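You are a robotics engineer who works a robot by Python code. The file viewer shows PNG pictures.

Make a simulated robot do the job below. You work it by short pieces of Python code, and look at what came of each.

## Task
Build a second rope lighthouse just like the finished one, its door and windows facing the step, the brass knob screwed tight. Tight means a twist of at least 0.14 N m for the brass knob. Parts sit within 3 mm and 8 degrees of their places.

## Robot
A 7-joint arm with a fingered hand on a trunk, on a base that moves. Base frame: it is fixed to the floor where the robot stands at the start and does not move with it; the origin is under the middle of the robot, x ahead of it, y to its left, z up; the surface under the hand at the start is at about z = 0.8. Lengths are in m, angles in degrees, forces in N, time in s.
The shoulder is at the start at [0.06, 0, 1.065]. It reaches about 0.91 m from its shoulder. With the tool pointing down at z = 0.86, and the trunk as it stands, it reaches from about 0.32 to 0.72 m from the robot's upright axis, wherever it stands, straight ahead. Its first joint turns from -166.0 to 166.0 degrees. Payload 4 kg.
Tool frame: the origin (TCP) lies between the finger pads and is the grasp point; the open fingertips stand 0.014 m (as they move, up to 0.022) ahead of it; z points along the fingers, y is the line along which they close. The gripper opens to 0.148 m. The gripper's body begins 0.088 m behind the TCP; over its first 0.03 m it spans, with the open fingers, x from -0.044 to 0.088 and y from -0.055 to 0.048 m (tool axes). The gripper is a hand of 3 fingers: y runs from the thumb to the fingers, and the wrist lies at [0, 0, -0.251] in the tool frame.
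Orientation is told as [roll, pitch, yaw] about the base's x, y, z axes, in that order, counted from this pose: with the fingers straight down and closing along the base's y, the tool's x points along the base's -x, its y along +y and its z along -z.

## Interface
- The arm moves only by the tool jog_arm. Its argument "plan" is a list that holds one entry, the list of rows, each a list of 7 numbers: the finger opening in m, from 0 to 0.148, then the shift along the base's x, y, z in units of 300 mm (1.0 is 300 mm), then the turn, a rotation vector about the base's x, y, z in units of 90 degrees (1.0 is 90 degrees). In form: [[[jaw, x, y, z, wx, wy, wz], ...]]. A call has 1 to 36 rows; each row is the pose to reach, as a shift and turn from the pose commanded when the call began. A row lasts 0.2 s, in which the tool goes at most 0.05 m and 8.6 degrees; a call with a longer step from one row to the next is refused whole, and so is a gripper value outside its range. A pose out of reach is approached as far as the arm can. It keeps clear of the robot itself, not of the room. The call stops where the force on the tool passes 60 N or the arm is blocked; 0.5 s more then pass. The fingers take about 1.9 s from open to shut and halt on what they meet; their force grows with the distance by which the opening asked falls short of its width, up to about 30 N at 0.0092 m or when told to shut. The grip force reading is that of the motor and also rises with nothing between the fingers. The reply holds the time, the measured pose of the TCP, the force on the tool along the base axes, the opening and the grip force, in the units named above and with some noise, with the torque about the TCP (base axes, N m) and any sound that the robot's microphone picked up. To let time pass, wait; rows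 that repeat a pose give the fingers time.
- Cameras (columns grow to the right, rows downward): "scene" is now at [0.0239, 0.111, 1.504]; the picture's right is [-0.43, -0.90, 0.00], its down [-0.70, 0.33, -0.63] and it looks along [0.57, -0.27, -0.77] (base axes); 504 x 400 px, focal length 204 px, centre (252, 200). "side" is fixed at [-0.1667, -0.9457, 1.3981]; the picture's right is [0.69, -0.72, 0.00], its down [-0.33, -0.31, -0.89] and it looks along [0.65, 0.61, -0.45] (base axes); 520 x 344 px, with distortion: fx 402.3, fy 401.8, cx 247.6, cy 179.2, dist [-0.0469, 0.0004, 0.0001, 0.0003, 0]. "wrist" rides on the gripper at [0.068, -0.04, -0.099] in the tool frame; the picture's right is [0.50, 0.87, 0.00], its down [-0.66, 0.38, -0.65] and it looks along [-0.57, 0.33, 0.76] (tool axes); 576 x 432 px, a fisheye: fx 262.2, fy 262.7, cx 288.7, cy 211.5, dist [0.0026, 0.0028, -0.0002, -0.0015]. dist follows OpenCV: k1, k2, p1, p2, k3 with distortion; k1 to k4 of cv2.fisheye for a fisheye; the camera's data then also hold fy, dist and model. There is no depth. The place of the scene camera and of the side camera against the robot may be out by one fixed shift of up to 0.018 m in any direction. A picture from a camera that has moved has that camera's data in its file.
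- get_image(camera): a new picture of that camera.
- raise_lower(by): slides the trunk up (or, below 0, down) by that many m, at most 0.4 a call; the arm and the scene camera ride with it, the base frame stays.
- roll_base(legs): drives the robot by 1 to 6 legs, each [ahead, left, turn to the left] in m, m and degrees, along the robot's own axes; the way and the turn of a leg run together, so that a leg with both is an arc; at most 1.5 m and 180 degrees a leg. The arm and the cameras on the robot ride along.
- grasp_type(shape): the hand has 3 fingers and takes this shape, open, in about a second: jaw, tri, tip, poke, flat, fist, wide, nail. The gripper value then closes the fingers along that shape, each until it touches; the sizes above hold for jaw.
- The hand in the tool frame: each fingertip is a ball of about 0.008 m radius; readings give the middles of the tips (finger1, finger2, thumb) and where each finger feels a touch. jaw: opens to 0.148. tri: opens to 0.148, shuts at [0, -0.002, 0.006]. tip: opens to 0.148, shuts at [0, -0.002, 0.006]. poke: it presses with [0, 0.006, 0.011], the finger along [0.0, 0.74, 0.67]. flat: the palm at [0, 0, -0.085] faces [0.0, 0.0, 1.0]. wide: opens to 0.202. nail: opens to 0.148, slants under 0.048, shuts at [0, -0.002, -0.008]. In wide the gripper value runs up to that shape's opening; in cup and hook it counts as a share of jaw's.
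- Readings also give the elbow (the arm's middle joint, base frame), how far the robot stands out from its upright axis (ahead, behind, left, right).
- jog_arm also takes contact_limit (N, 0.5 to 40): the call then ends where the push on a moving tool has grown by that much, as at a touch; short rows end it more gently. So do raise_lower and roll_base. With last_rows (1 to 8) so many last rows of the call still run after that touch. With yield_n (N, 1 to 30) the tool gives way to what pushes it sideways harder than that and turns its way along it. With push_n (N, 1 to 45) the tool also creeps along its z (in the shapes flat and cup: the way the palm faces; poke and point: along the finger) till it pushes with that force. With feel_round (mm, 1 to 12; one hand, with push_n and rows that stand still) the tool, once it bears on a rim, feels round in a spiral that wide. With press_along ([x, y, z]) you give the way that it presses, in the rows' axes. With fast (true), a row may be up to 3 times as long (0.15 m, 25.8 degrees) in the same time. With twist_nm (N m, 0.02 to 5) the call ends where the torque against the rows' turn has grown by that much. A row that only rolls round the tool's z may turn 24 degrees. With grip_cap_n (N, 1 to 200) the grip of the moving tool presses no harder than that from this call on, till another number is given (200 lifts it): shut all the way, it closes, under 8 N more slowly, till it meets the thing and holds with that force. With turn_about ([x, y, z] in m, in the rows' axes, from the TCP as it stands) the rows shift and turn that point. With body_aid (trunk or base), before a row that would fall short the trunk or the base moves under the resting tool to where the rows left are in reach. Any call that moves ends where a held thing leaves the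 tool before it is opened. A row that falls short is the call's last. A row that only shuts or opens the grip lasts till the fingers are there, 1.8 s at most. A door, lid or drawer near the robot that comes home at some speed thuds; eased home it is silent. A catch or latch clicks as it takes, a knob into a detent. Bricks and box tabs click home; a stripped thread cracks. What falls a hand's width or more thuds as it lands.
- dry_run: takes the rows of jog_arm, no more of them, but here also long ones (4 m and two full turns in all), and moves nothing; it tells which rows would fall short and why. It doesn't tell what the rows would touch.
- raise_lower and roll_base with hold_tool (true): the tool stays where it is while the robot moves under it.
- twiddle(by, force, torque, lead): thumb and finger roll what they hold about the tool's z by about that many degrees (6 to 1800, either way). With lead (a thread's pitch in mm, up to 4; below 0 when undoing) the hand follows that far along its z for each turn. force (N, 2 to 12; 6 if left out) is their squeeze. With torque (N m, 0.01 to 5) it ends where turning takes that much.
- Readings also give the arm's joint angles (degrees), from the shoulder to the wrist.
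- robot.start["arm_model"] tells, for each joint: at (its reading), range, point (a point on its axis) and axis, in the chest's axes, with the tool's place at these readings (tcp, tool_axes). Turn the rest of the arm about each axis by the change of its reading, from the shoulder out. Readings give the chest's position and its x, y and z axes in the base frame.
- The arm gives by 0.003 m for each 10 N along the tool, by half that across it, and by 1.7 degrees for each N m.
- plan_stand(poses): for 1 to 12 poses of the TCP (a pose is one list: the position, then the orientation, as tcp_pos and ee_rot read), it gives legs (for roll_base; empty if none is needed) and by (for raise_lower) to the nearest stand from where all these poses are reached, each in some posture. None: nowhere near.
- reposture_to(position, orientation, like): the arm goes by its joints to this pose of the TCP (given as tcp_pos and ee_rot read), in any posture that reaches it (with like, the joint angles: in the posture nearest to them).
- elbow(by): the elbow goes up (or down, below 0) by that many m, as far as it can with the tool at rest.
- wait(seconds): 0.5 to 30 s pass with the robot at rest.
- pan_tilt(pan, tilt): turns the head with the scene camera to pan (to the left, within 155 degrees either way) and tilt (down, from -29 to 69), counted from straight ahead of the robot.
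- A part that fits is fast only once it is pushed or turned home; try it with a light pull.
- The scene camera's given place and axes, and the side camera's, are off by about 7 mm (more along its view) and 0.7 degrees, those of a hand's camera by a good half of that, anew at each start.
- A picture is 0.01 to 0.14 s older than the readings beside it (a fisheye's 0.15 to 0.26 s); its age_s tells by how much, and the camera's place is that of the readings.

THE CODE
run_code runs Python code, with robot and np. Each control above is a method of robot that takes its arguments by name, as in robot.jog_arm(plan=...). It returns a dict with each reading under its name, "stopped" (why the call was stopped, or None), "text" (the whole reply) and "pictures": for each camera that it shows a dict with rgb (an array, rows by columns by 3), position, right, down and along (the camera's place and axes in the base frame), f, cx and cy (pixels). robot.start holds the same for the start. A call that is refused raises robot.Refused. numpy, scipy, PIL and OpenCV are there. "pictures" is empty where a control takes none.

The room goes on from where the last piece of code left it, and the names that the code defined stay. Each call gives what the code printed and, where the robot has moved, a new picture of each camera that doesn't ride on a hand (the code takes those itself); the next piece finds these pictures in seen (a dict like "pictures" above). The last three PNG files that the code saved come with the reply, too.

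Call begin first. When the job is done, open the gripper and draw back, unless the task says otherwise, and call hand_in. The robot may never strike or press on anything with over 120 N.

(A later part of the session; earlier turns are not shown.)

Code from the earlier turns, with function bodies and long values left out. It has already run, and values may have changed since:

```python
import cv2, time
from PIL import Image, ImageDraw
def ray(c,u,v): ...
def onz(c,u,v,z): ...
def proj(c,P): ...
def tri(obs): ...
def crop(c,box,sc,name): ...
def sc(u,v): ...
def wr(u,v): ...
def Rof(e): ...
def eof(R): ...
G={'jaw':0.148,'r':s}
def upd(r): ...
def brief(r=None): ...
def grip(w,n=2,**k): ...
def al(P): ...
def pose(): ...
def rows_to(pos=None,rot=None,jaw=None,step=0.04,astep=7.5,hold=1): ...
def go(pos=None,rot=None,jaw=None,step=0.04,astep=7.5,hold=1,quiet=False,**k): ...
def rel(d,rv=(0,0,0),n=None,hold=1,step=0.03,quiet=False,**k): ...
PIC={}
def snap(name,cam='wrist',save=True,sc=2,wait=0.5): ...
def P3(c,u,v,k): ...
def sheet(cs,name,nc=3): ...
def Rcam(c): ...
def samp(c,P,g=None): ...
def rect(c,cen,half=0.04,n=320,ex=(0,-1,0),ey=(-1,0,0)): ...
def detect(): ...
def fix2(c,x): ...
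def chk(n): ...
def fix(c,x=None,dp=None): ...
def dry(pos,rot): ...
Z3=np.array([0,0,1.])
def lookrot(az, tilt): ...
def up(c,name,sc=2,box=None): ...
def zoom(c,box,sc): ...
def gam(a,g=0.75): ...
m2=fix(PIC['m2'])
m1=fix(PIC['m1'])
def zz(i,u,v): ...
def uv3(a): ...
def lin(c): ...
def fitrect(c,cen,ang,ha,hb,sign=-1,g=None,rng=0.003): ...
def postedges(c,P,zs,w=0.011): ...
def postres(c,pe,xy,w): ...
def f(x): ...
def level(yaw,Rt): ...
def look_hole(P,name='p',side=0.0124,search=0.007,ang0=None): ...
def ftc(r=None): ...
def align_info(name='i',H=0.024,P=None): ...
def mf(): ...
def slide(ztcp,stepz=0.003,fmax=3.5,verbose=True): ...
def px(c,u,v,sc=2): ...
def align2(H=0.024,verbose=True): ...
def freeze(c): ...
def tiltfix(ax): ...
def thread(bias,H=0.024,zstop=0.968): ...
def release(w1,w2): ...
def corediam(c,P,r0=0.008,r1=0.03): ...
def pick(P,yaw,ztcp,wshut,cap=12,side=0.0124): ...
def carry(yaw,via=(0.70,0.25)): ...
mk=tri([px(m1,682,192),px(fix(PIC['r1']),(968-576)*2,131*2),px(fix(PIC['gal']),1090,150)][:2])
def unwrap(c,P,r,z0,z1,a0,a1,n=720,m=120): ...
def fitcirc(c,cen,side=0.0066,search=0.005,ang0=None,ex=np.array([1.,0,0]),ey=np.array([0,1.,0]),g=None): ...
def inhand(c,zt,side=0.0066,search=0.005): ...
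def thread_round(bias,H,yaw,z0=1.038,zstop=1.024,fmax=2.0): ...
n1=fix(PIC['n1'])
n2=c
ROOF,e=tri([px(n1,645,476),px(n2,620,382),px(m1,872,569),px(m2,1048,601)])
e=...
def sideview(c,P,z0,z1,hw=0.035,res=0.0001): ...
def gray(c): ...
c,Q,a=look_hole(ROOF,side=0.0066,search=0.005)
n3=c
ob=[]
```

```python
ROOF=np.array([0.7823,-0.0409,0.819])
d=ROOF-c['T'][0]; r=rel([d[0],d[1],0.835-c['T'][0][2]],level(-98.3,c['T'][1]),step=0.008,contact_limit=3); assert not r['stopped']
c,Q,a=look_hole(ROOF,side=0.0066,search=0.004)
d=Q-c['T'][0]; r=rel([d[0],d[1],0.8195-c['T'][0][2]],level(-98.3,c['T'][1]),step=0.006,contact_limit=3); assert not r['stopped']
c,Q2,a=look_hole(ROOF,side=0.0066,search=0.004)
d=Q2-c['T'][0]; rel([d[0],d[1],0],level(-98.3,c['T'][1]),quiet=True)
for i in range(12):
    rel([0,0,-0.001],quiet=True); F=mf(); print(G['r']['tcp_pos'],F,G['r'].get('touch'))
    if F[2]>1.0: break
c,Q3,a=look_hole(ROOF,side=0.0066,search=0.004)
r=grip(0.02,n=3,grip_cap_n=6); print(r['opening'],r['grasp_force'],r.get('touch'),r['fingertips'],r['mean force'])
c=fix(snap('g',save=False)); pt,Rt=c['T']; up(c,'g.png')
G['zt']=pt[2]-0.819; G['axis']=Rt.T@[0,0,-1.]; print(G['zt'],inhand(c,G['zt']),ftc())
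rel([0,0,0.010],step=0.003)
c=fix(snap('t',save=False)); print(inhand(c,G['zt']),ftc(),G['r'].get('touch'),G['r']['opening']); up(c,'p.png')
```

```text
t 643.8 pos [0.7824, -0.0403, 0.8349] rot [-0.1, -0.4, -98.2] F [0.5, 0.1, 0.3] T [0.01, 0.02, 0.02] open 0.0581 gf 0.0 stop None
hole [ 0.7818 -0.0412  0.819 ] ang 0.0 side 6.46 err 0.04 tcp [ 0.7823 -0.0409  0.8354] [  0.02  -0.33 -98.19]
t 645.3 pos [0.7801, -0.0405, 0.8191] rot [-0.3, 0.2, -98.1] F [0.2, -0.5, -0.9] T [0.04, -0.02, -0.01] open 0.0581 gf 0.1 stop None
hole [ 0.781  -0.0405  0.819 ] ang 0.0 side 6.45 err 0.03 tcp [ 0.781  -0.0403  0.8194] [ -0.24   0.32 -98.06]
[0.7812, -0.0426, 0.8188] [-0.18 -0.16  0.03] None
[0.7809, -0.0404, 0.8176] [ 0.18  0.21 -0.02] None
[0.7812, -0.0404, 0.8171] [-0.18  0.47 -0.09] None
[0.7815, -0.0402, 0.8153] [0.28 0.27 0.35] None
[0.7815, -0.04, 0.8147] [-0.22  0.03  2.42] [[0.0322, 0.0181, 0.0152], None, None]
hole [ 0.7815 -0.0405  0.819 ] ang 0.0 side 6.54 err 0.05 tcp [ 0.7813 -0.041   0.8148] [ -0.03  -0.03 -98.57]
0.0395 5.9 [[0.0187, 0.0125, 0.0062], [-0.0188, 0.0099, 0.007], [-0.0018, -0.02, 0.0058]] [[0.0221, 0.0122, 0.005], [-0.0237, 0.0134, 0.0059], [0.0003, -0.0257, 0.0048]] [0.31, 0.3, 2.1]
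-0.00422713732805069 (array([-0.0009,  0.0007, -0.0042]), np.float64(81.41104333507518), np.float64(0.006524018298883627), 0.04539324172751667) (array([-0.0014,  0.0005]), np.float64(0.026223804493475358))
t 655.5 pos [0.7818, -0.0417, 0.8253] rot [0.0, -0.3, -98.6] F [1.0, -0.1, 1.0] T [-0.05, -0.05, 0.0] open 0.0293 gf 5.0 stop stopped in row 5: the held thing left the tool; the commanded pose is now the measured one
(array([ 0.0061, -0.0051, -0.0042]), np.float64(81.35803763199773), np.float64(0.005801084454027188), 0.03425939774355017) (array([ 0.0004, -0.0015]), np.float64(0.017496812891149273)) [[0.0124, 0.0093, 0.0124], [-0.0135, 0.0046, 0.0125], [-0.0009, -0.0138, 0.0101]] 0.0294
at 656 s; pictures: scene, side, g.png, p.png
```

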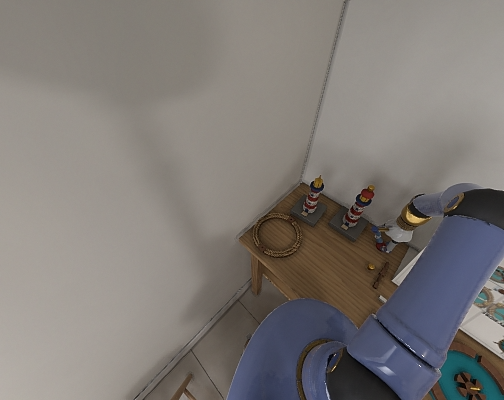

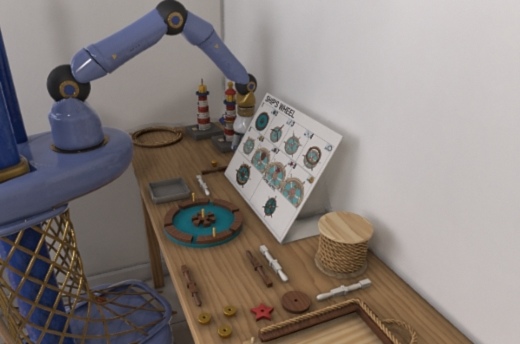

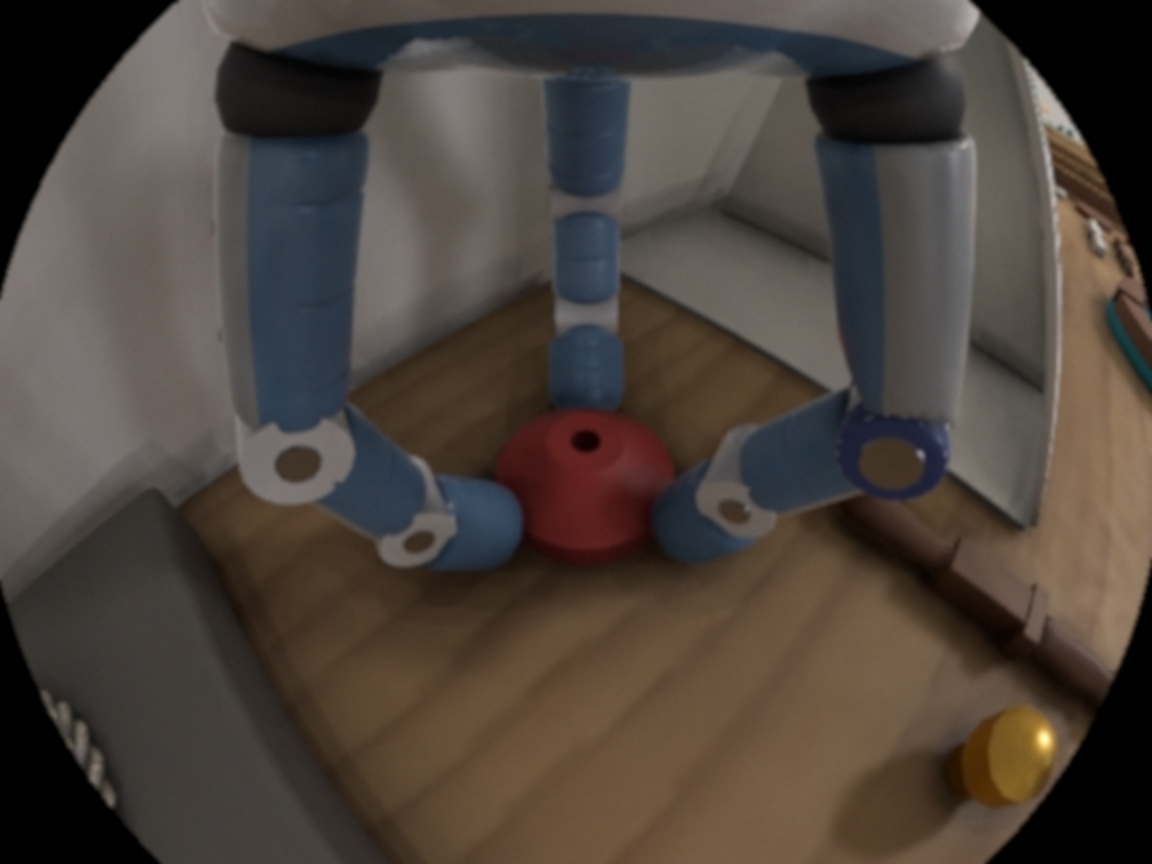

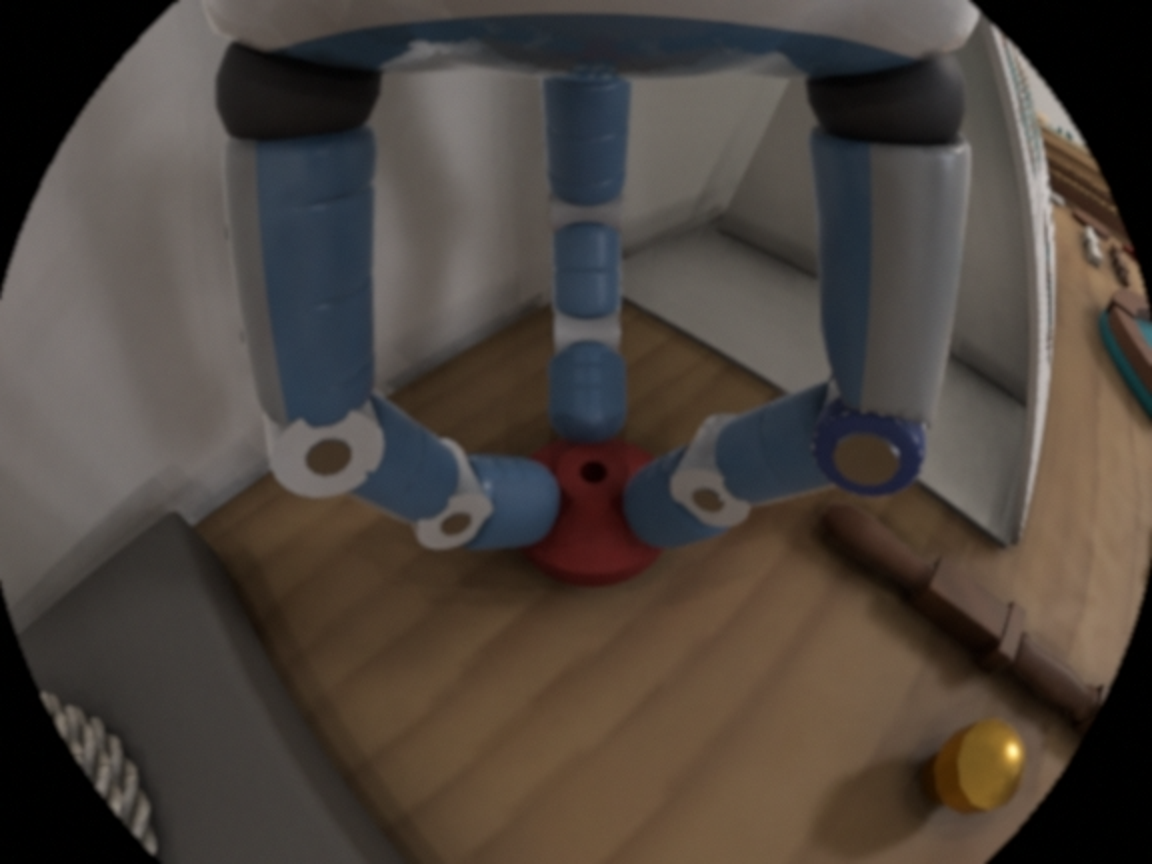

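```python
grip(0.055,n=2)
rel([0,0,0.04],step=0.01,quiet=True)
go([0.68,0.03,0.90],[0,0,-98.3],step=0.02,quiet=True)
go([0.64,0.10,0.93],[0,0,-98.3],quiet=True)
r=upd(robot.grasp_type(shape='nail')); print(r['text'])
ims=[]
for w in [0.06,0.052,0.048,0.044,0.04,0.034,0.025]:
    r=grip(w,n=2); print(w,r['opening'],r['fingertips'])
    if w in (0.06,0.048,0.04,0.025):
        ims.append(snap('t',save=False)['rgb'][::-1,::-1][130:330,80:500])
sheet([np.array(Image.fromarray(i).resize((840,400),Image.BICUBIC)) for i in ims],'s1.png',2)
```

```text
clock: 662.4
tcp_pos: [0.6409, 0.0994, 0.9306]
ee_rot: [0.1, 0.1, -98.2]
contact_force: [-1.0, 0.4, -0.7]
wrist_torque: [0.03, 0.01, 0.01]
opening: 0.1406
grasp_force: 0.0
shape: nail
fingertips: [[0.07, 0.0393, 0.0054], [-0.07, 0.0404, 0.0078], [0.0002, -0.0811, 0.0057]]
joint angles: [14.0, 21.9, 6.9, 124.8, -4.5, 33.4, 4.7]
elbow: [0.433, 0.1136, 1.4305]
trunk travel left (down, up): [-0.568, 0.022]
robot x, y, heading: [0.2197, 0.147, 0.4]
stands out: [0.486, 0.339, 0.342, 0.3]
chest position: [0.2159, 0.1467, 1.1324]
chest axes: [[1.0, 0.0078, -0.0001], [-0.0078, 1.0, 0.0], [0.0001, 0.0, 1.0]]
head pan, tilt: [20.0, 50.1]
0.06 0.0599 [[0.0328, 0.0184, -0.0009], [-0.0322, 0.0194, -0.0018], [-0.0002, -0.0385, -0.0012]]
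0.052 0.052 [[0.0288, 0.0176, -0.0057], [-0.0283, 0.0169, -0.0055], [0.0001, -0.0335, -0.0052]]
0.048 0.0472 [[0.0262, 0.014, -0.008], [-0.0257, 0.0149, -0.0089], [0.0, -0.0308, -0.007]]
0.044 0.0414 [[0.0237, 0.0142, -0.008], [-0.0244, 0.0138, -0.0076], [-0.0005, -0.0308, -0.0084]]
0.04 0.0405 [[0.0237, 0.0142, -0.008], [-0.0244, 0.0138, -0.0076], [0.0002, -0.0285, -0.0077]]
0.034 0.0338 [[0.0226, 0.0128, -0.0073], [-0.0215, 0.0126, -0.0079], [0.0003, -0.0255, -0.0072]]
0.025 0.0248 [[0.0178, 0.0095, -0.0078], [-0.0166, 0.01, -0.008], [0.0001, -0.0198, -0.008]]
at 673 s; pictures: scene, side, s1.png
```

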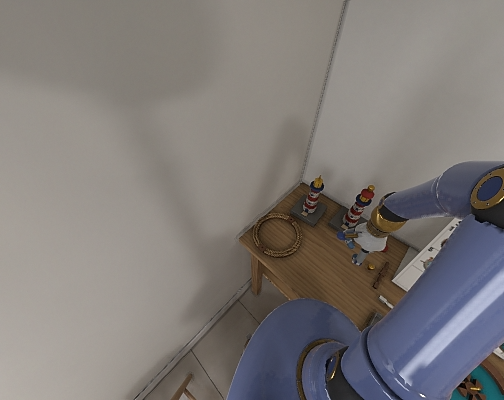

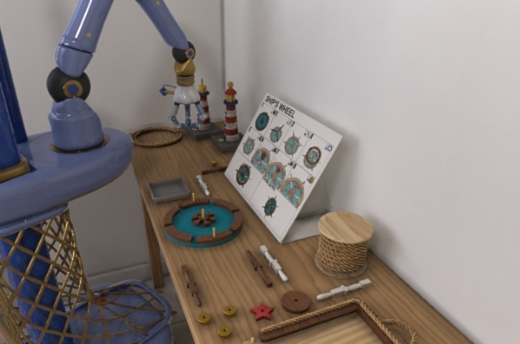

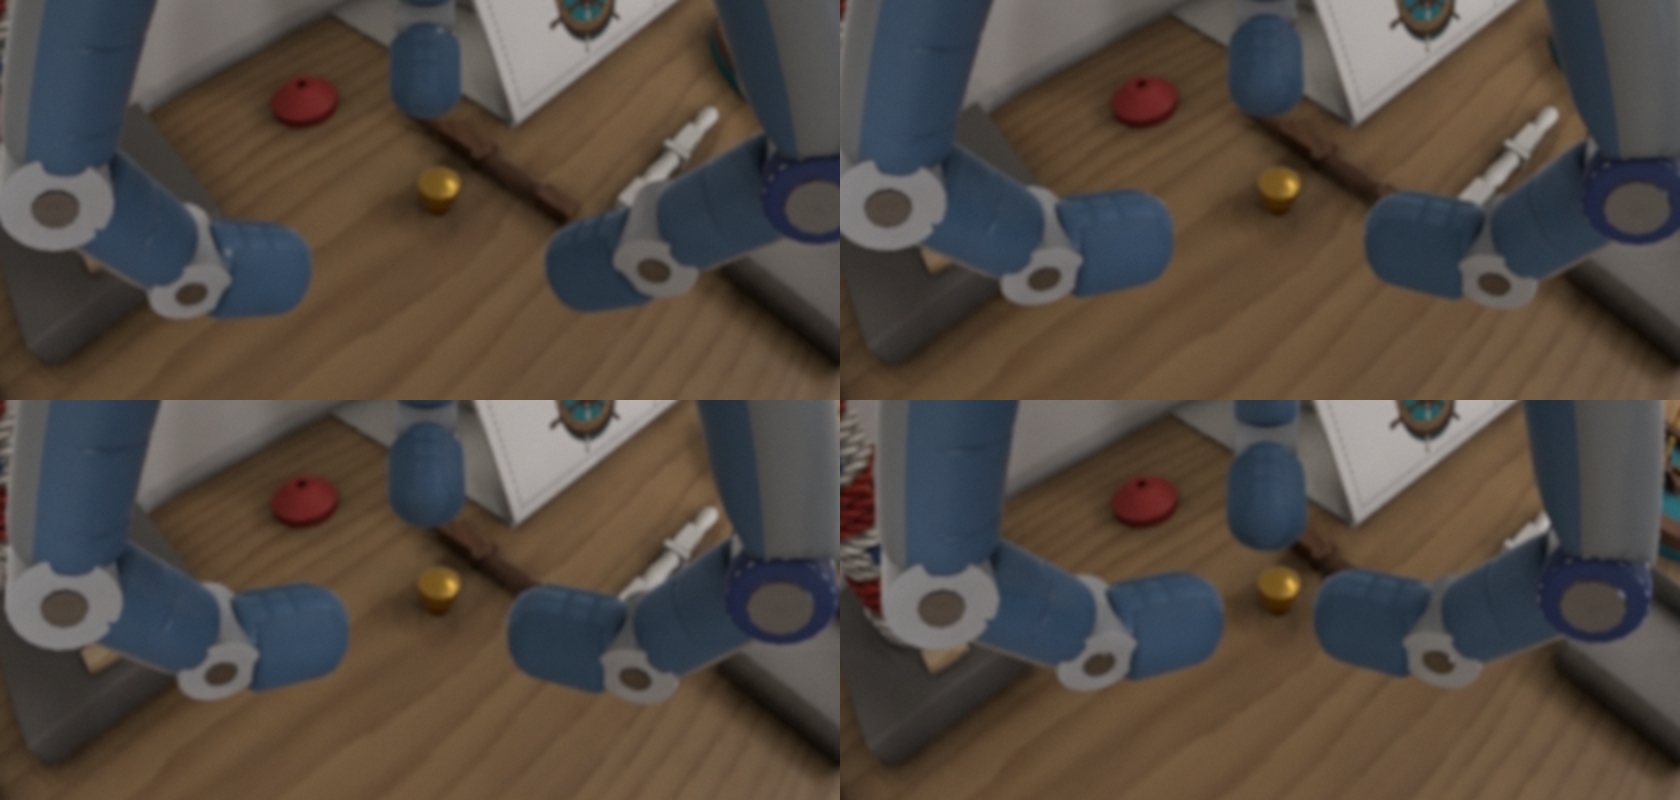

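```python
grip(0.049,n=2)
go([0.70,0.01,0.88],[0,0,-98.3],quiet=True)
go([ROOF[0],ROOF[1],0.85],[0,0,-98.3],step=0.01,contact_limit=3)
c,Q,a=look_hole(ROOF,side=0.0066,search=0.005)
d=Q-c['T'][0]; r=rel([d[0],d[1],0.825-c['T'][0][2]],level(-98.3,c['T'][1]),step=0.008,contact_limit=3); assert not r['stopped']
c,Q,a=look_hole(Q,side=0.0066,search=0.004)
d=Q-c['T'][0]; r=rel([d[0],d[1],0.810-c['T'][0][2]],level(-98.3,c['T'][1]),step=0.005,contact_limit=2); assert not r['stopped']
c,Q,a=look_hole(Q,side=0.0066,search=0.004); print(ftc(),G['r']['fingertips'])
d=Q-c['T'][0]; rel([d[0],d[1],0],level(-98.3,c['T'][1]),quiet=True)
for i in range(12):
    rel([0,0,-0.001],quiet=True); F=mf(); print(G['r']['tcp_pos'],F,G['r'].get('touch'))
    if F[2]>2.0: break
c,Q3,a=look_hole(Q,side=0.0066,search=0.004); up(c,'p.png')
```

```text
t 679.8 pos [0.7813, -0.0427, 0.8486] rot [0.5, -0.1, -98.2] F [0.3, -0.2, 0.7] T [0.0, -0.01, -0.05] open 0.0491 gf 0.0 stop None
hole [ 0.7803 -0.0418  0.819 ] ang 0.0 side 6.42 err 0.05 tcp [ 0.781  -0.0421  0.8488] [  0.38  -0.05 -98.22]
t 681.7 pos [0.7783, -0.0409, 0.8259] rot [0.0, -0.3, -98.2] F [0.7, 1.4, -0.3] T [0.0, -0.01, -0.01] open 0.0491 gf 0.2 stop None
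hole [ 0.7801 -0.0419  0.819 ] ang 0.0 side 6.50 err 0.04 tcp [ 0.7785 -0.0413  0.8248] [  0.    -0.27 -98.16]
t 683.4 pos [0.7798, -0.0411, 0.8106] rot [0.0, 0.5, -98.2] F [0.2, -0.1, -0.1] T [-0.02, -0.04, -0.03] open 0.0491 gf 0.0 stop None
hole [ 0.7796 -0.0408  0.819 ] ang 0.0 side 6.42 err 0.05 tcp [ 0.7803 -0.0412  0.8085] [  0.04   0.44 -98.34]
(array([-0.0003, -0.0008]), np.float64(0.03229516238833906)) [[0.0278, 0.0151, -0.0078], [-0.028, 0.0158, -0.0071], [0.0003, -0.0331, -0.008]]
[0.7797, -0.0417, 0.8096] [ 0.12 -0.17 -0.07] None
[0.7806, -0.0417, 0.8083] [ 0.12  0.14 -0.03] None
[0.7806, -0.0417, 0.8083] [0.36 0.12 0.12] None
[0.7798, -0.0415, 0.8065] [-0.1  -0.23 -0.38] None
[0.779, -0.0414, 0.8056] [ 0.42 -0.31  0.01] None
[0.7797, -0.0414, 0.8037] [-0.17 -0.23 -0.43] None
[0.7793, -0.0416, 0.8032] [-0.1  -0.19 -0.08] None
[0.7792, -0.041, 0.8032] [-0.32 -0.04 -0.05] None
[0.7796, -0.0417, 0.8011] [-0.04  0.49  0.88] [[0.0238, 0.0148, 0.001], None, None]
[0.7796, -0.0417, 0.8006] [-0.35  0.42  2.31] [[0.0245, 0.0126, 0.0008], [-0.0239, 0.0143, 0.0006], None]
hole [ 0.7807 -0.0419  0.819 ] ang 0.0 side 6.59 err 0.03 tcp [ 0.781  -0.0413  0.8005] [  0.01  -0.37 -98.14]
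at 695 s; pictures: scene, side, p.png
```

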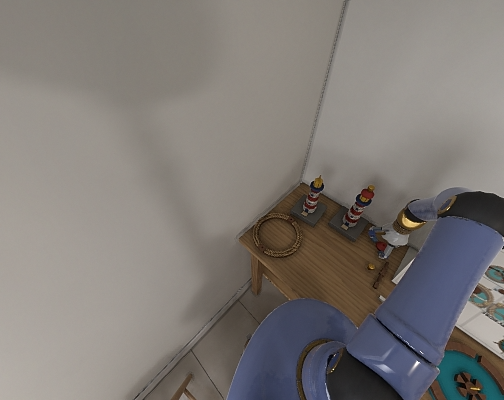

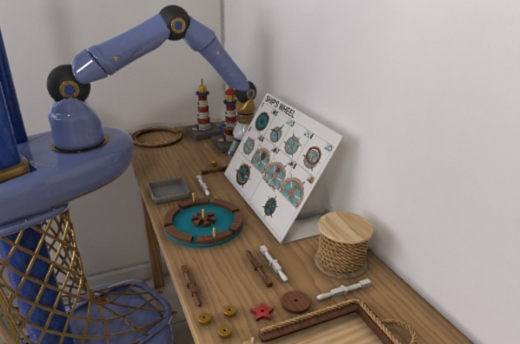

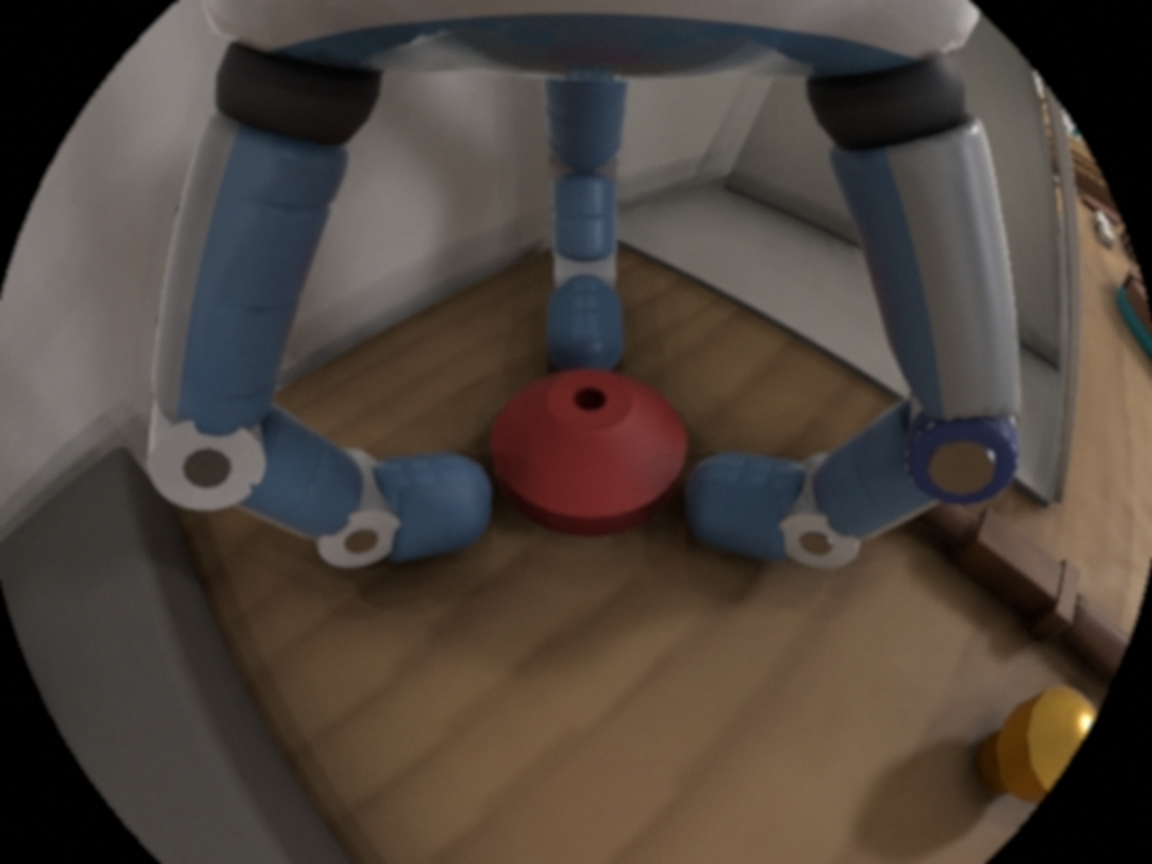

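```python
r=grip(0.0,n=3,grip_cap_n=5,push_n=3); print(r['text'])
c=fix(snap('g',save=False)); pt,Rt=c['T']; up(c,'g.png')
print(G['r']['opening'],G['r']['grasp_force'],G['r'].get('touch'),G['r']['fingertips'],G['r']['mean force'])
G['zt']=pt[2]-0.819; G['axis']=Rt.T@[0,0,-1.]; print(G['zt'],inhand(c,G['zt']),ftc())
```

```text
clock: 696.5
tcp_pos: [0.7806, -0.0415, 0.799]
ee_rot: [-0.1, -0.3, -98.2]
contact_force: [0.1, 0.4, 1.6]
mean force: [-0.26, -0.02, 1.47]
wrist_torque: [-0.06, -0.01, 0.01]
opening: 0.038
grasp_force: 5.2
shape: nail
fingertips: [[0.0237, 0.0125, -0.0085], [-0.0234, 0.014, -0.0082], [0.0001, -0.0265, -0.0081]]
touch: [[0.017, 0.0112, -0.0099], [-0.0178, 0.0103, -0.0071], [-0.0018, -0.0208, -0.0068]]
joint angles: [23.4, 58.3, 4.0, 82.8, -6.0, 39.2, -7.9]
elbow: [0.5588, 0.031, 1.2786]
joints allow a turn about the tool's z of: [220.0, -200.0]
trunk travel left (down, up): [-0.568, 0.022]
robot x, y, heading: [0.2197, 0.147, 0.4]
stands out: [0.617, 0.339, 0.342, 0.3]
chest position: [0.2159, 0.1467, 1.1324]
chest axes: [[1.0, 0.0078, 0.0], [-0.0078, 1.0, 0.0], [0.0, 0.0, 1.0]]
head pan, tilt: [20.0, 50.1]
0.038 5.5 [[0.0167, 0.011, -0.0087], [-0.018, 0.0108, -0.0072], [-0.001, -0.021, -0.0069]] [[0.0237, 0.0125, -0.0085], [-0.0234, 0.014, -0.0082], [0.0001, -0.0265, -0.0081]] [-0.01, -0.13, 0.78]
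-0.019496285980116435 (array([-0.0014,  0.0003, -0.0195]), np.float64(81.81323351293366), np.float64(0.006552815175800759), 0.03517238718888407) (array([-0.0003,  0.0004]), np.float64(0.026861112428529833))
at 697 s; pictures: scene, side, g.png
```

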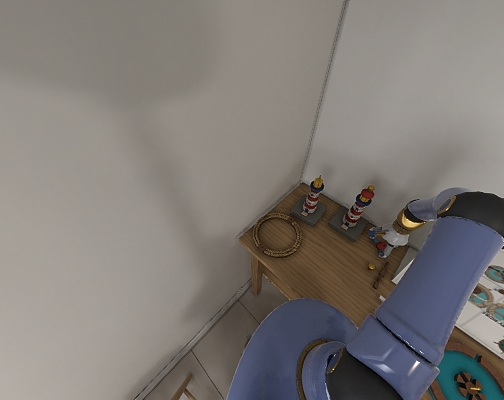

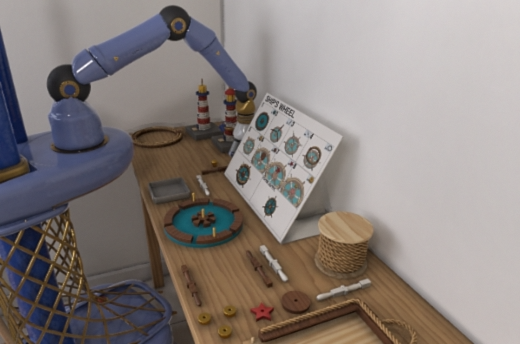

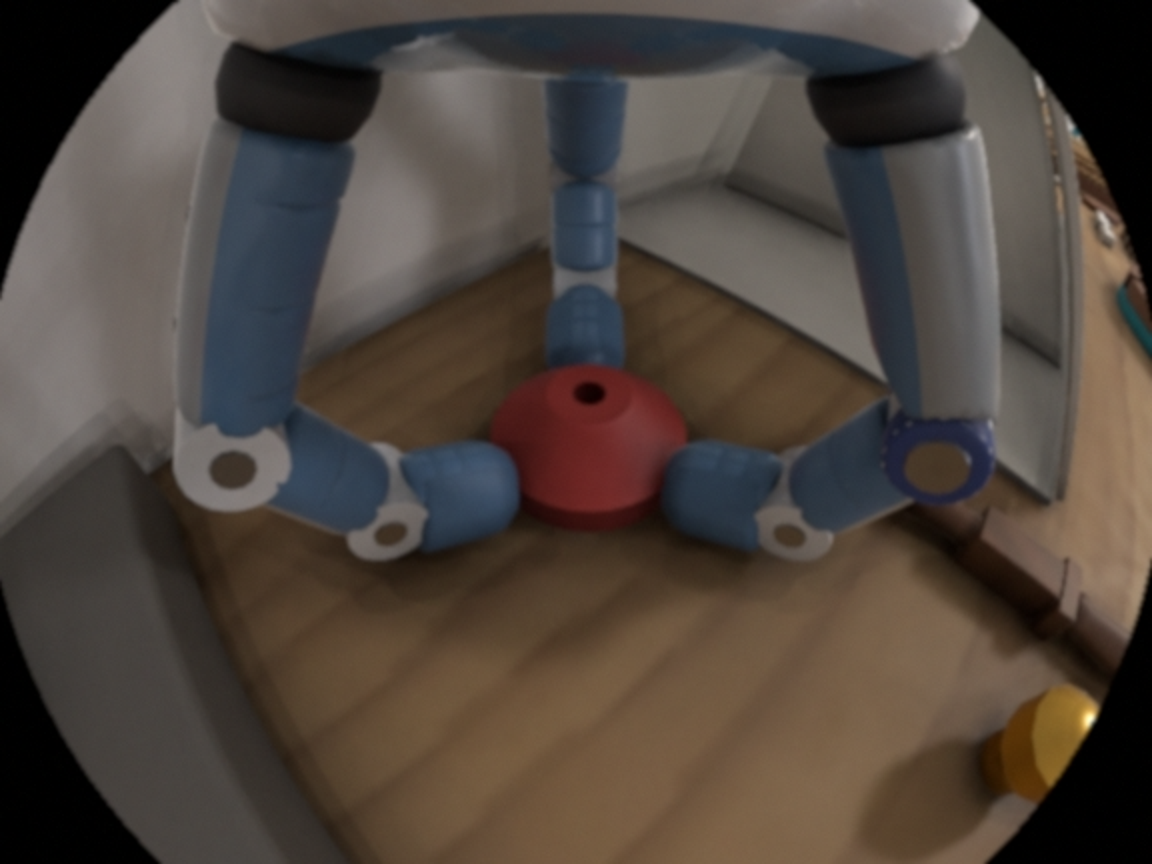

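```python
rel([0,0,0.008],n=1)
for i in range(3):
    c=fix(snap('t',save=False,wait=1.0)); print(inhand(c,G['zt']),G['r'].get('touch'),G['r']['opening'],G['r']['stopped'])
up(c,'p.png')
```

```text
t 697.6 pos [0.7788, -0.0406, 0.806] rot [-0.1, -0.3, -98.1] F [0.4, -0.9, -1.2] T [0.0, -0.02, 0.01] open 0.0379 gf 4.8 stop None
(array([-0.0016,  0.0006, -0.0195]), np.float64(81.85623830705127), np.float64(0.006481810650793002), 0.07795416070057425) [[0.017, 0.012, -0.0079], [-0.0185, 0.0105, -0.0086], [-0.0027, -0.0212, -0.0071]] 0.0379 None
(array([-0.0015,  0.0004, -0.0195]), np.float64(81.85552160553974), np.float64(0.006478187587937592), 0.06595112272625589) [[0.0176, 0.0116, -0.0091], [-0.0176, 0.011, -0.0078], [-0.0019, -0.0204, -0.0082]] 0.0378 None
(array([-0.0015,  0.0004, -0.0195]), np.float64(81.85553879953969), np.float64(0.006478857931061191), 0.07793084847835262) [[0.0161, 0.0116, -0.0085], [-0.0177, 0.0105, -0.0087], [-0.002, -0.0213, -0.0086]] 0.0378 None
at 701 s; pictures: scene, side, p.png
```

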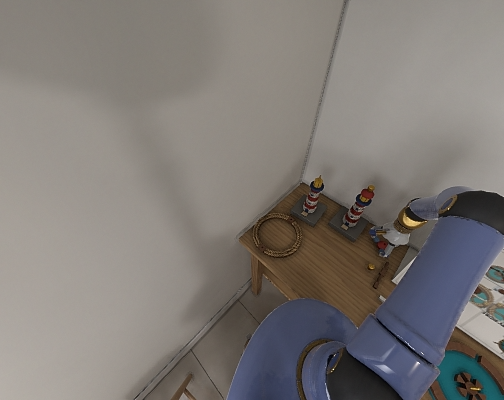

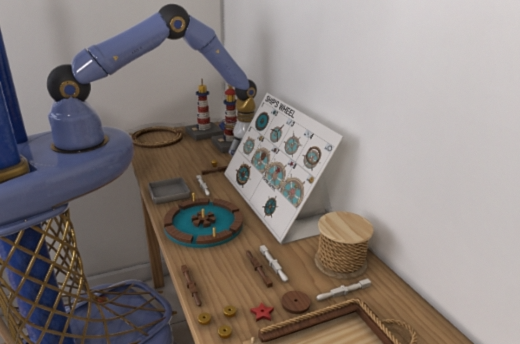

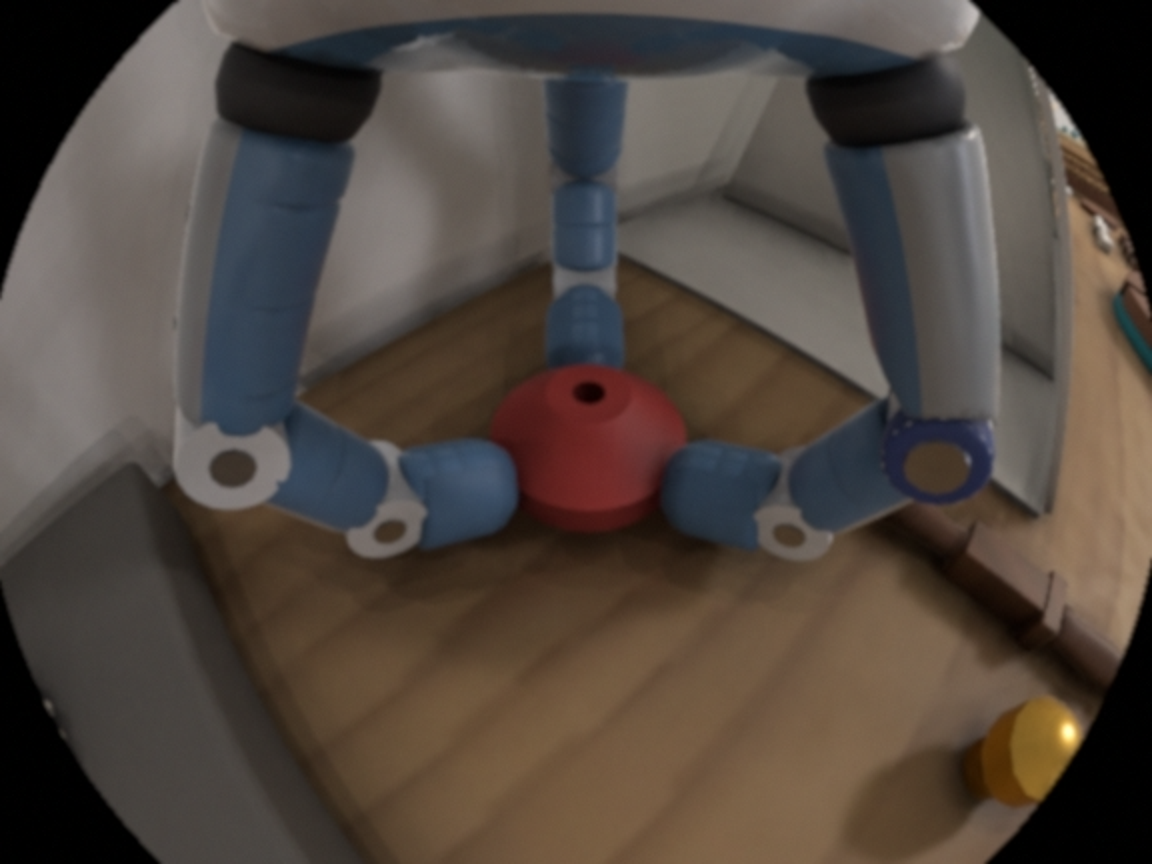

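```python
rel([0,0,0.048],step=0.008,quiet=True)
go([0.70,0.02,0.86],[0,0,-98.3],step=0.015,quiet=True)
go([0.67,0.18,0.86],[0,0,-49],step=0.02,astep=5,quiet=True)
c=fix(snap('t',save=False)); q=inhand(c,G['zt']); print(q,G['r'].get('touch'),G['r']['opening'])
assert np.linalg.norm(q[0][:2]-[-0.0015,0.0004])<0.0015
go([0.73,0.26,1.056],[0,0,-49],step=0.02,quiet=True)
go([0.857,0.274,1.052],[0,0,-49],step=0.015)
c,d,da,zb,ax=align_info(H=0.019); up(c,'p.png'); print(ftc(),G['r'].get('touch'))
```

```text
(array([-0.0006, -0.    , -0.0195]), np.float64(41.012317395285805), np.float64(0.006681117681644093), 0.03218917636145416) [[0.0171, 0.0119, -0.0089], [-0.0177, 0.0113, -0.0081], [-0.0024, -0.0208, -0.0076]] 0.0372
t 712.4 pos [0.8571, 0.2753, 1.0511] rot [-0.1, -0.3, -49.0] F [0.0, -0.2, -0.9] T [-0.01, 0.01, 0.03] open 0.0379 gf 4.8 stop None
step dp [ 0.5175 -0.5822] q [ -1.3896   0.8307 -19.4963] side 6.60 e 0.07 | bottom z 1.0511 need [-1.8261 -0.3337] dyaw 30.0 tilt [-0.0334  0.0419] F [0.19, 0.22, -0.41]
(array([-0.0001,  0.0003]), np.float64(0.026510128027915105)) [[0.0172, 0.0117, -0.0097], [-0.0181, 0.012, -0.0078], [-0.0017, -0.0206, -0.0082]]
at 713 s; pictures: scene, side, p.png
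```

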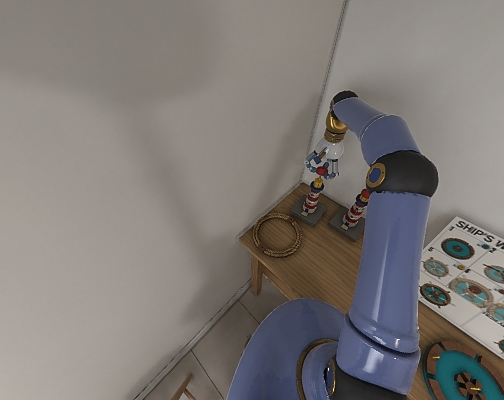

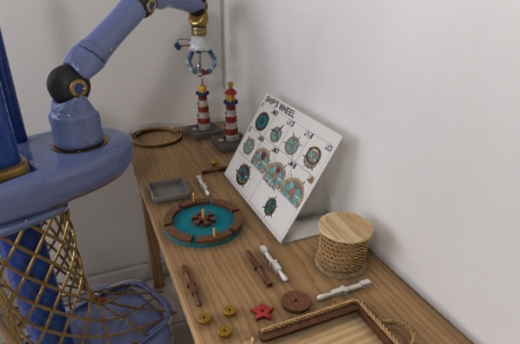

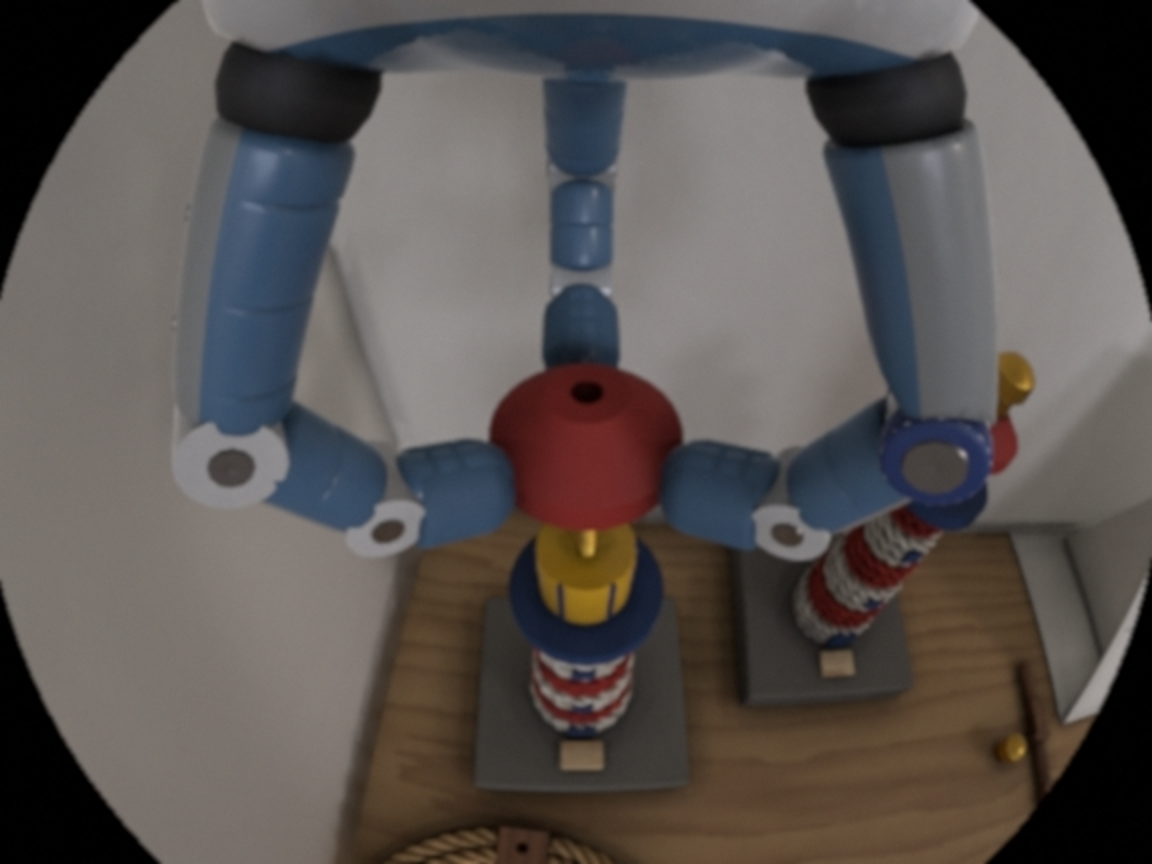

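```python
freeze(c); HR=0.019
ok=thread_round(np.array([0.0011,-0.0004]),HR,-49,fmax=1.3); print(ok)
up(fix(PIC['i']),'p.png',3,(168,20,408,330))
```

```text
frozen [ -1.3896   0.8307 -19.4963] 40.920231172615075 0.006603653553422912 0.06630744699137661
dp [ 0.4915 -0.5176] zb 1.0510 need [-1.7994 -0.3987] dyaw 30.0 tilt [-0.03  0.04] F [0.05, 0.0, -0.29]
dp [1.1585 0.1809] zb 1.0393 need [-1.3163  1.4042] dyaw 29.9 tilt [-0.    0.04] F [0.01, -0.13, 0.14]
dp [ 0.1289 -0.1768] zb 1.0400 need [-1.0036  0.3011] dyaw 29.9 tilt [-0.06  0.07] F [-0.11, 0.24, -0.6]
1.0387 [0.8553, 0.2742, 1.0382] [-0.02 -0.24  0.26] [0.01, -0.06, -0.02]
1.0374 [0.8573, 0.2744, 1.0357] [-0.11  0.25 -0.12] [0.0, -0.02, -0.01]
1.0361 [0.8583, 0.2749, 1.0348] [ 0.02  0.52 -0.25] [0.0, -0.01, 0.0]
1.0348 [0.857, 0.2746, 1.0338] [ 0.07 -0.13 -0.25] [-0.03, 0.01, 0.03]
1.0335 [0.8574, 0.2745, 1.0309] [ 0.25 -0.07 -0.18] [0.02, 0.03, 0.01]
1.0322 [0.8577, 0.2755, 1.0312] [-0.47 -0.39  0.  ] [0.03, 0.0, 0.02]
1.0309 [0.8579, 0.2754, 1.0296] [ 0.07 -0.69  0.05] [0.0, 0.01, 0.01]
1.0296 [0.8578, 0.2734, 1.0291] [-0.78  0.35 -0.12] [0.0, -0.03, 0.0]
1.0283 [0.8567, 0.2739, 1.0266] [-0.17  0.04  0.23] [0.03, 0.0, -0.01]
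1.0270 [0.8574, 0.2743, 1.0262] [-0.36 -0.15  0.19] [0.01, 0.0, -0.03]
1.0257 [0.8575, 0.2743, 1.0245] [-0.73 -0.44  0.22] [-0.01, -0.01, 0.03]
1.0244 [0.8578, 0.2747, 1.0222] [0.   0.18 0.06] [-0.01, -0.01, -0.01]
1.0231 [0.8577, 0.2736, 1.0211] [ 0.31  0.33 -0.34] [0.03, 0.02, 0.0]
dp [-0.6747  0.1688] zb 1.0216 need [-1.4318  0.2382] dyaw 29.9 tilt [-0.02  0.06] F [0.18, 0.14, -0.55]
True
at 731 s; pictures: scene, side, p.png
```

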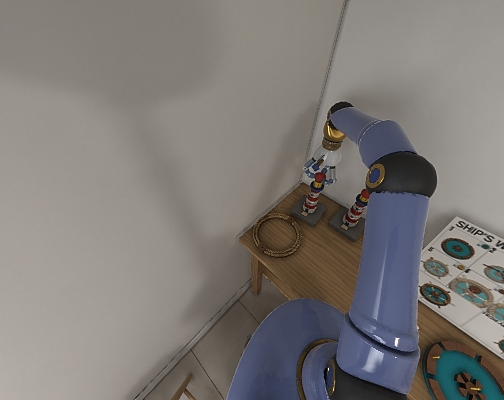

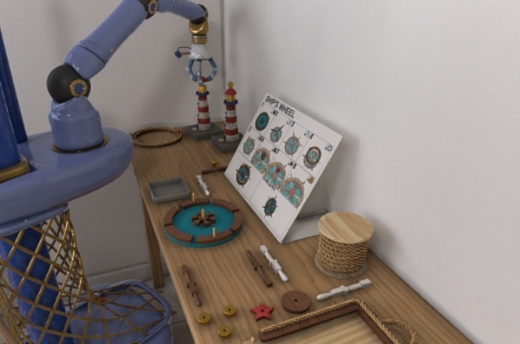

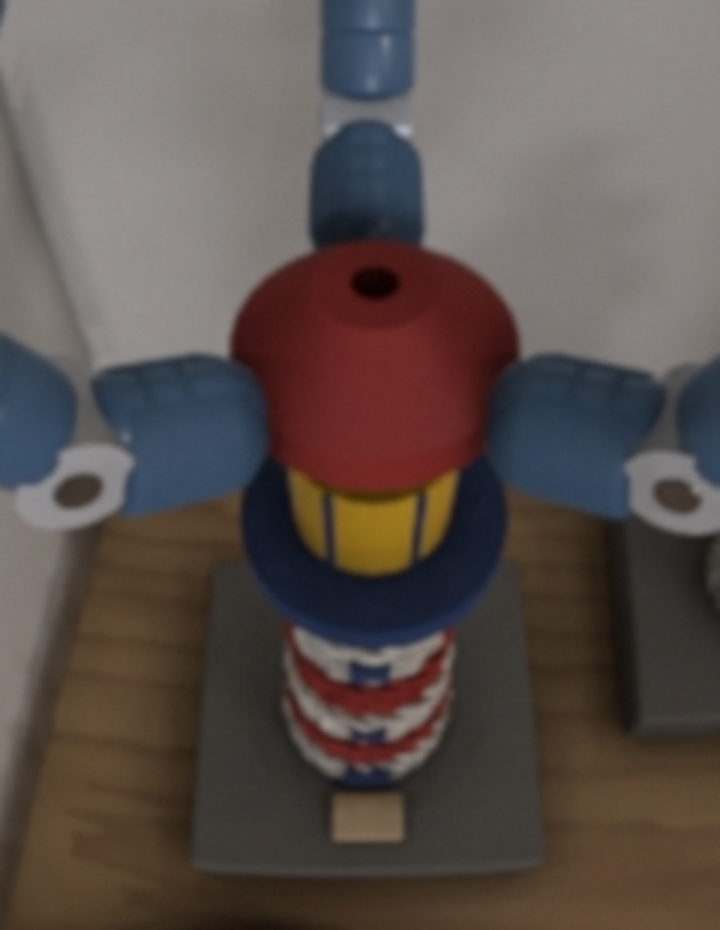

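```python
F=slide(1.010,stepz=0.002,fmax=1.3,verbose=False); print(F,G['r']['tcp_pos'])
F=slide(1.001,stepz=0.001,fmax=1.2); c,d,da,zb,ax=align2(HR)
assert zb<1.010
r=grip(0.048,n=3); print(r.get('heard'))
rel([0,0,0.02],step=0.008,quiet=True)
c=fix(snap('roof',save=False)); up(c,'p.png')
```

```text
[0.02 0.03 0.08] [0.8567, 0.2745, 1.0096]
0 [0.8569, 0.2746, 1.0091] [-0.06  0.49 -0.28]
1 [0.8562, 0.2747, 1.008] [-0.23  0.1  -0.42]
2 [0.8563, 0.2748, 1.0077] [-0.23 -0.41  0.  ]
3 [0.8575, 0.275, 1.0057] [ 0.16 -0.02  0.51]
4 [0.856, 0.2742, 1.0047] [ 0.46 -0.14  1.67]
dp [ 0.052  -0.9419] zb 1.0041 need [-0.6733 -0.1565] dyaw 29.8 tilt [0.01 0.13] F [0.45, -0.43, 1.96]
None
at 747 s; pictures: scene, side, p.png
```

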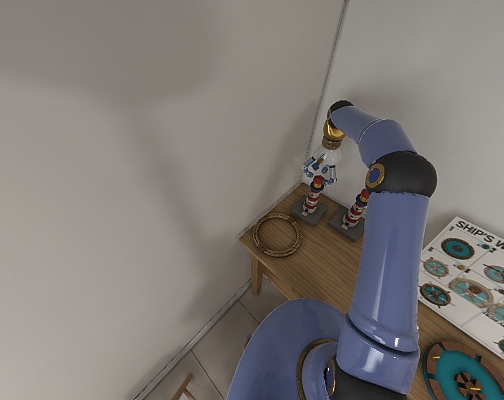

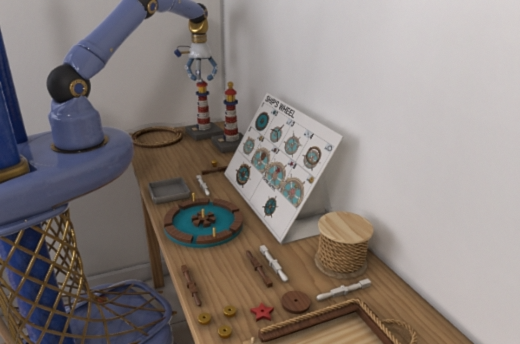

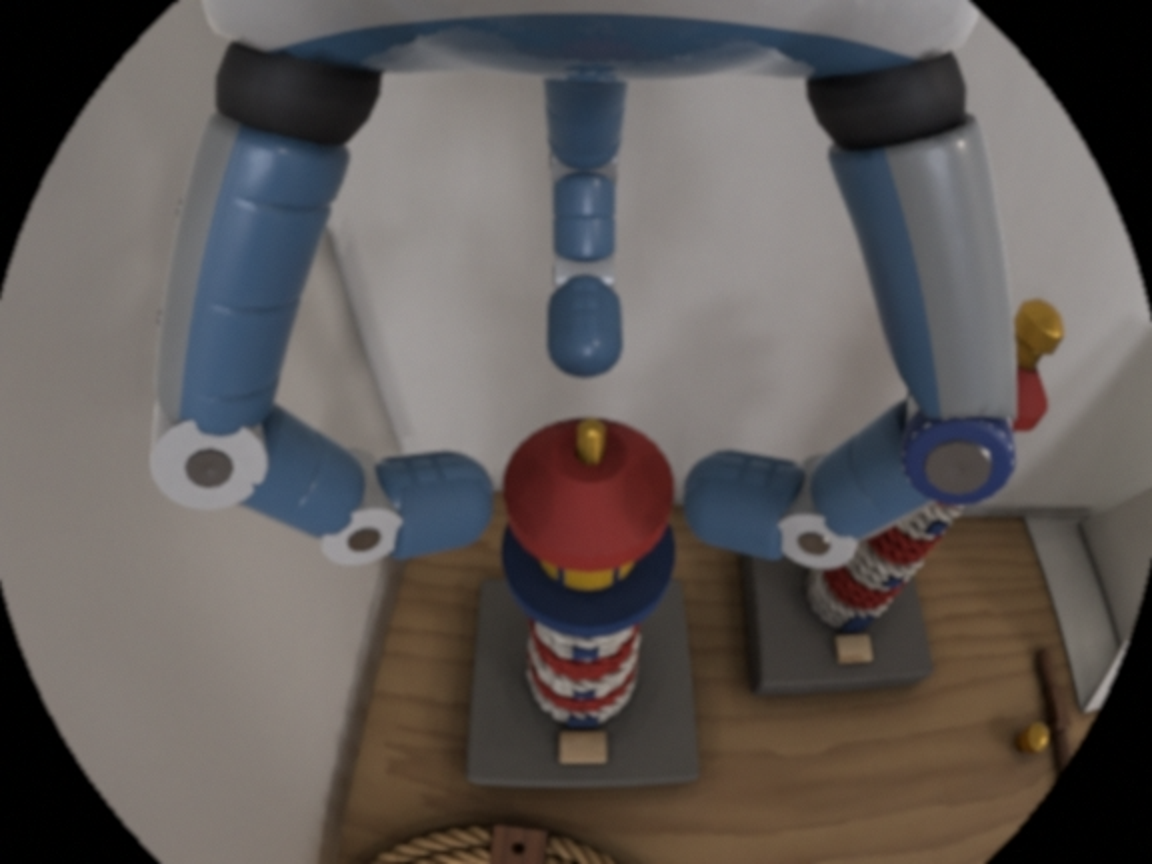

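```python
rel([0,0,0.04],step=0.02,quiet=True)
go([0.72,0.22,1.06],[0,0,-60],quiet=True)
go([0.64,0.10,0.95],[0,0,-83],quiet=True)
r=upd(robot.grasp_type(shape='tip')); print(r['fingertips'])
r=grip(0.05,n=2,grip_cap_n=8); print(r['fingertips'])
KN=np.array([0.6697,0.0037,0.8165])
kv=[]
for yw in (-23,-150,-83.3):
    go([KN[0],KN[1],0.865],[0,0,yw],quiet=True,step=0.025)
    kv.append(fix(snap('k',save=False)))
Image.fromarray(np.hstack([sideview(c,KN,0.79,0.84,hw=0.025) for c in kv])).save('s1.png'); up(kv[-1],'p.png')
```

```text
[[0.07, 0.0399, 0.0054], [-0.07, 0.0417, 0.0058], [-0.0001, -0.0805, 0.0056]]
[[0.0278, 0.0155, 0.0067], [-0.0276, 0.0161, 0.0057], [0.0004, -0.0324, 0.0057]]
at 764 s; pictures: scene, side, s1.png, p.png
```

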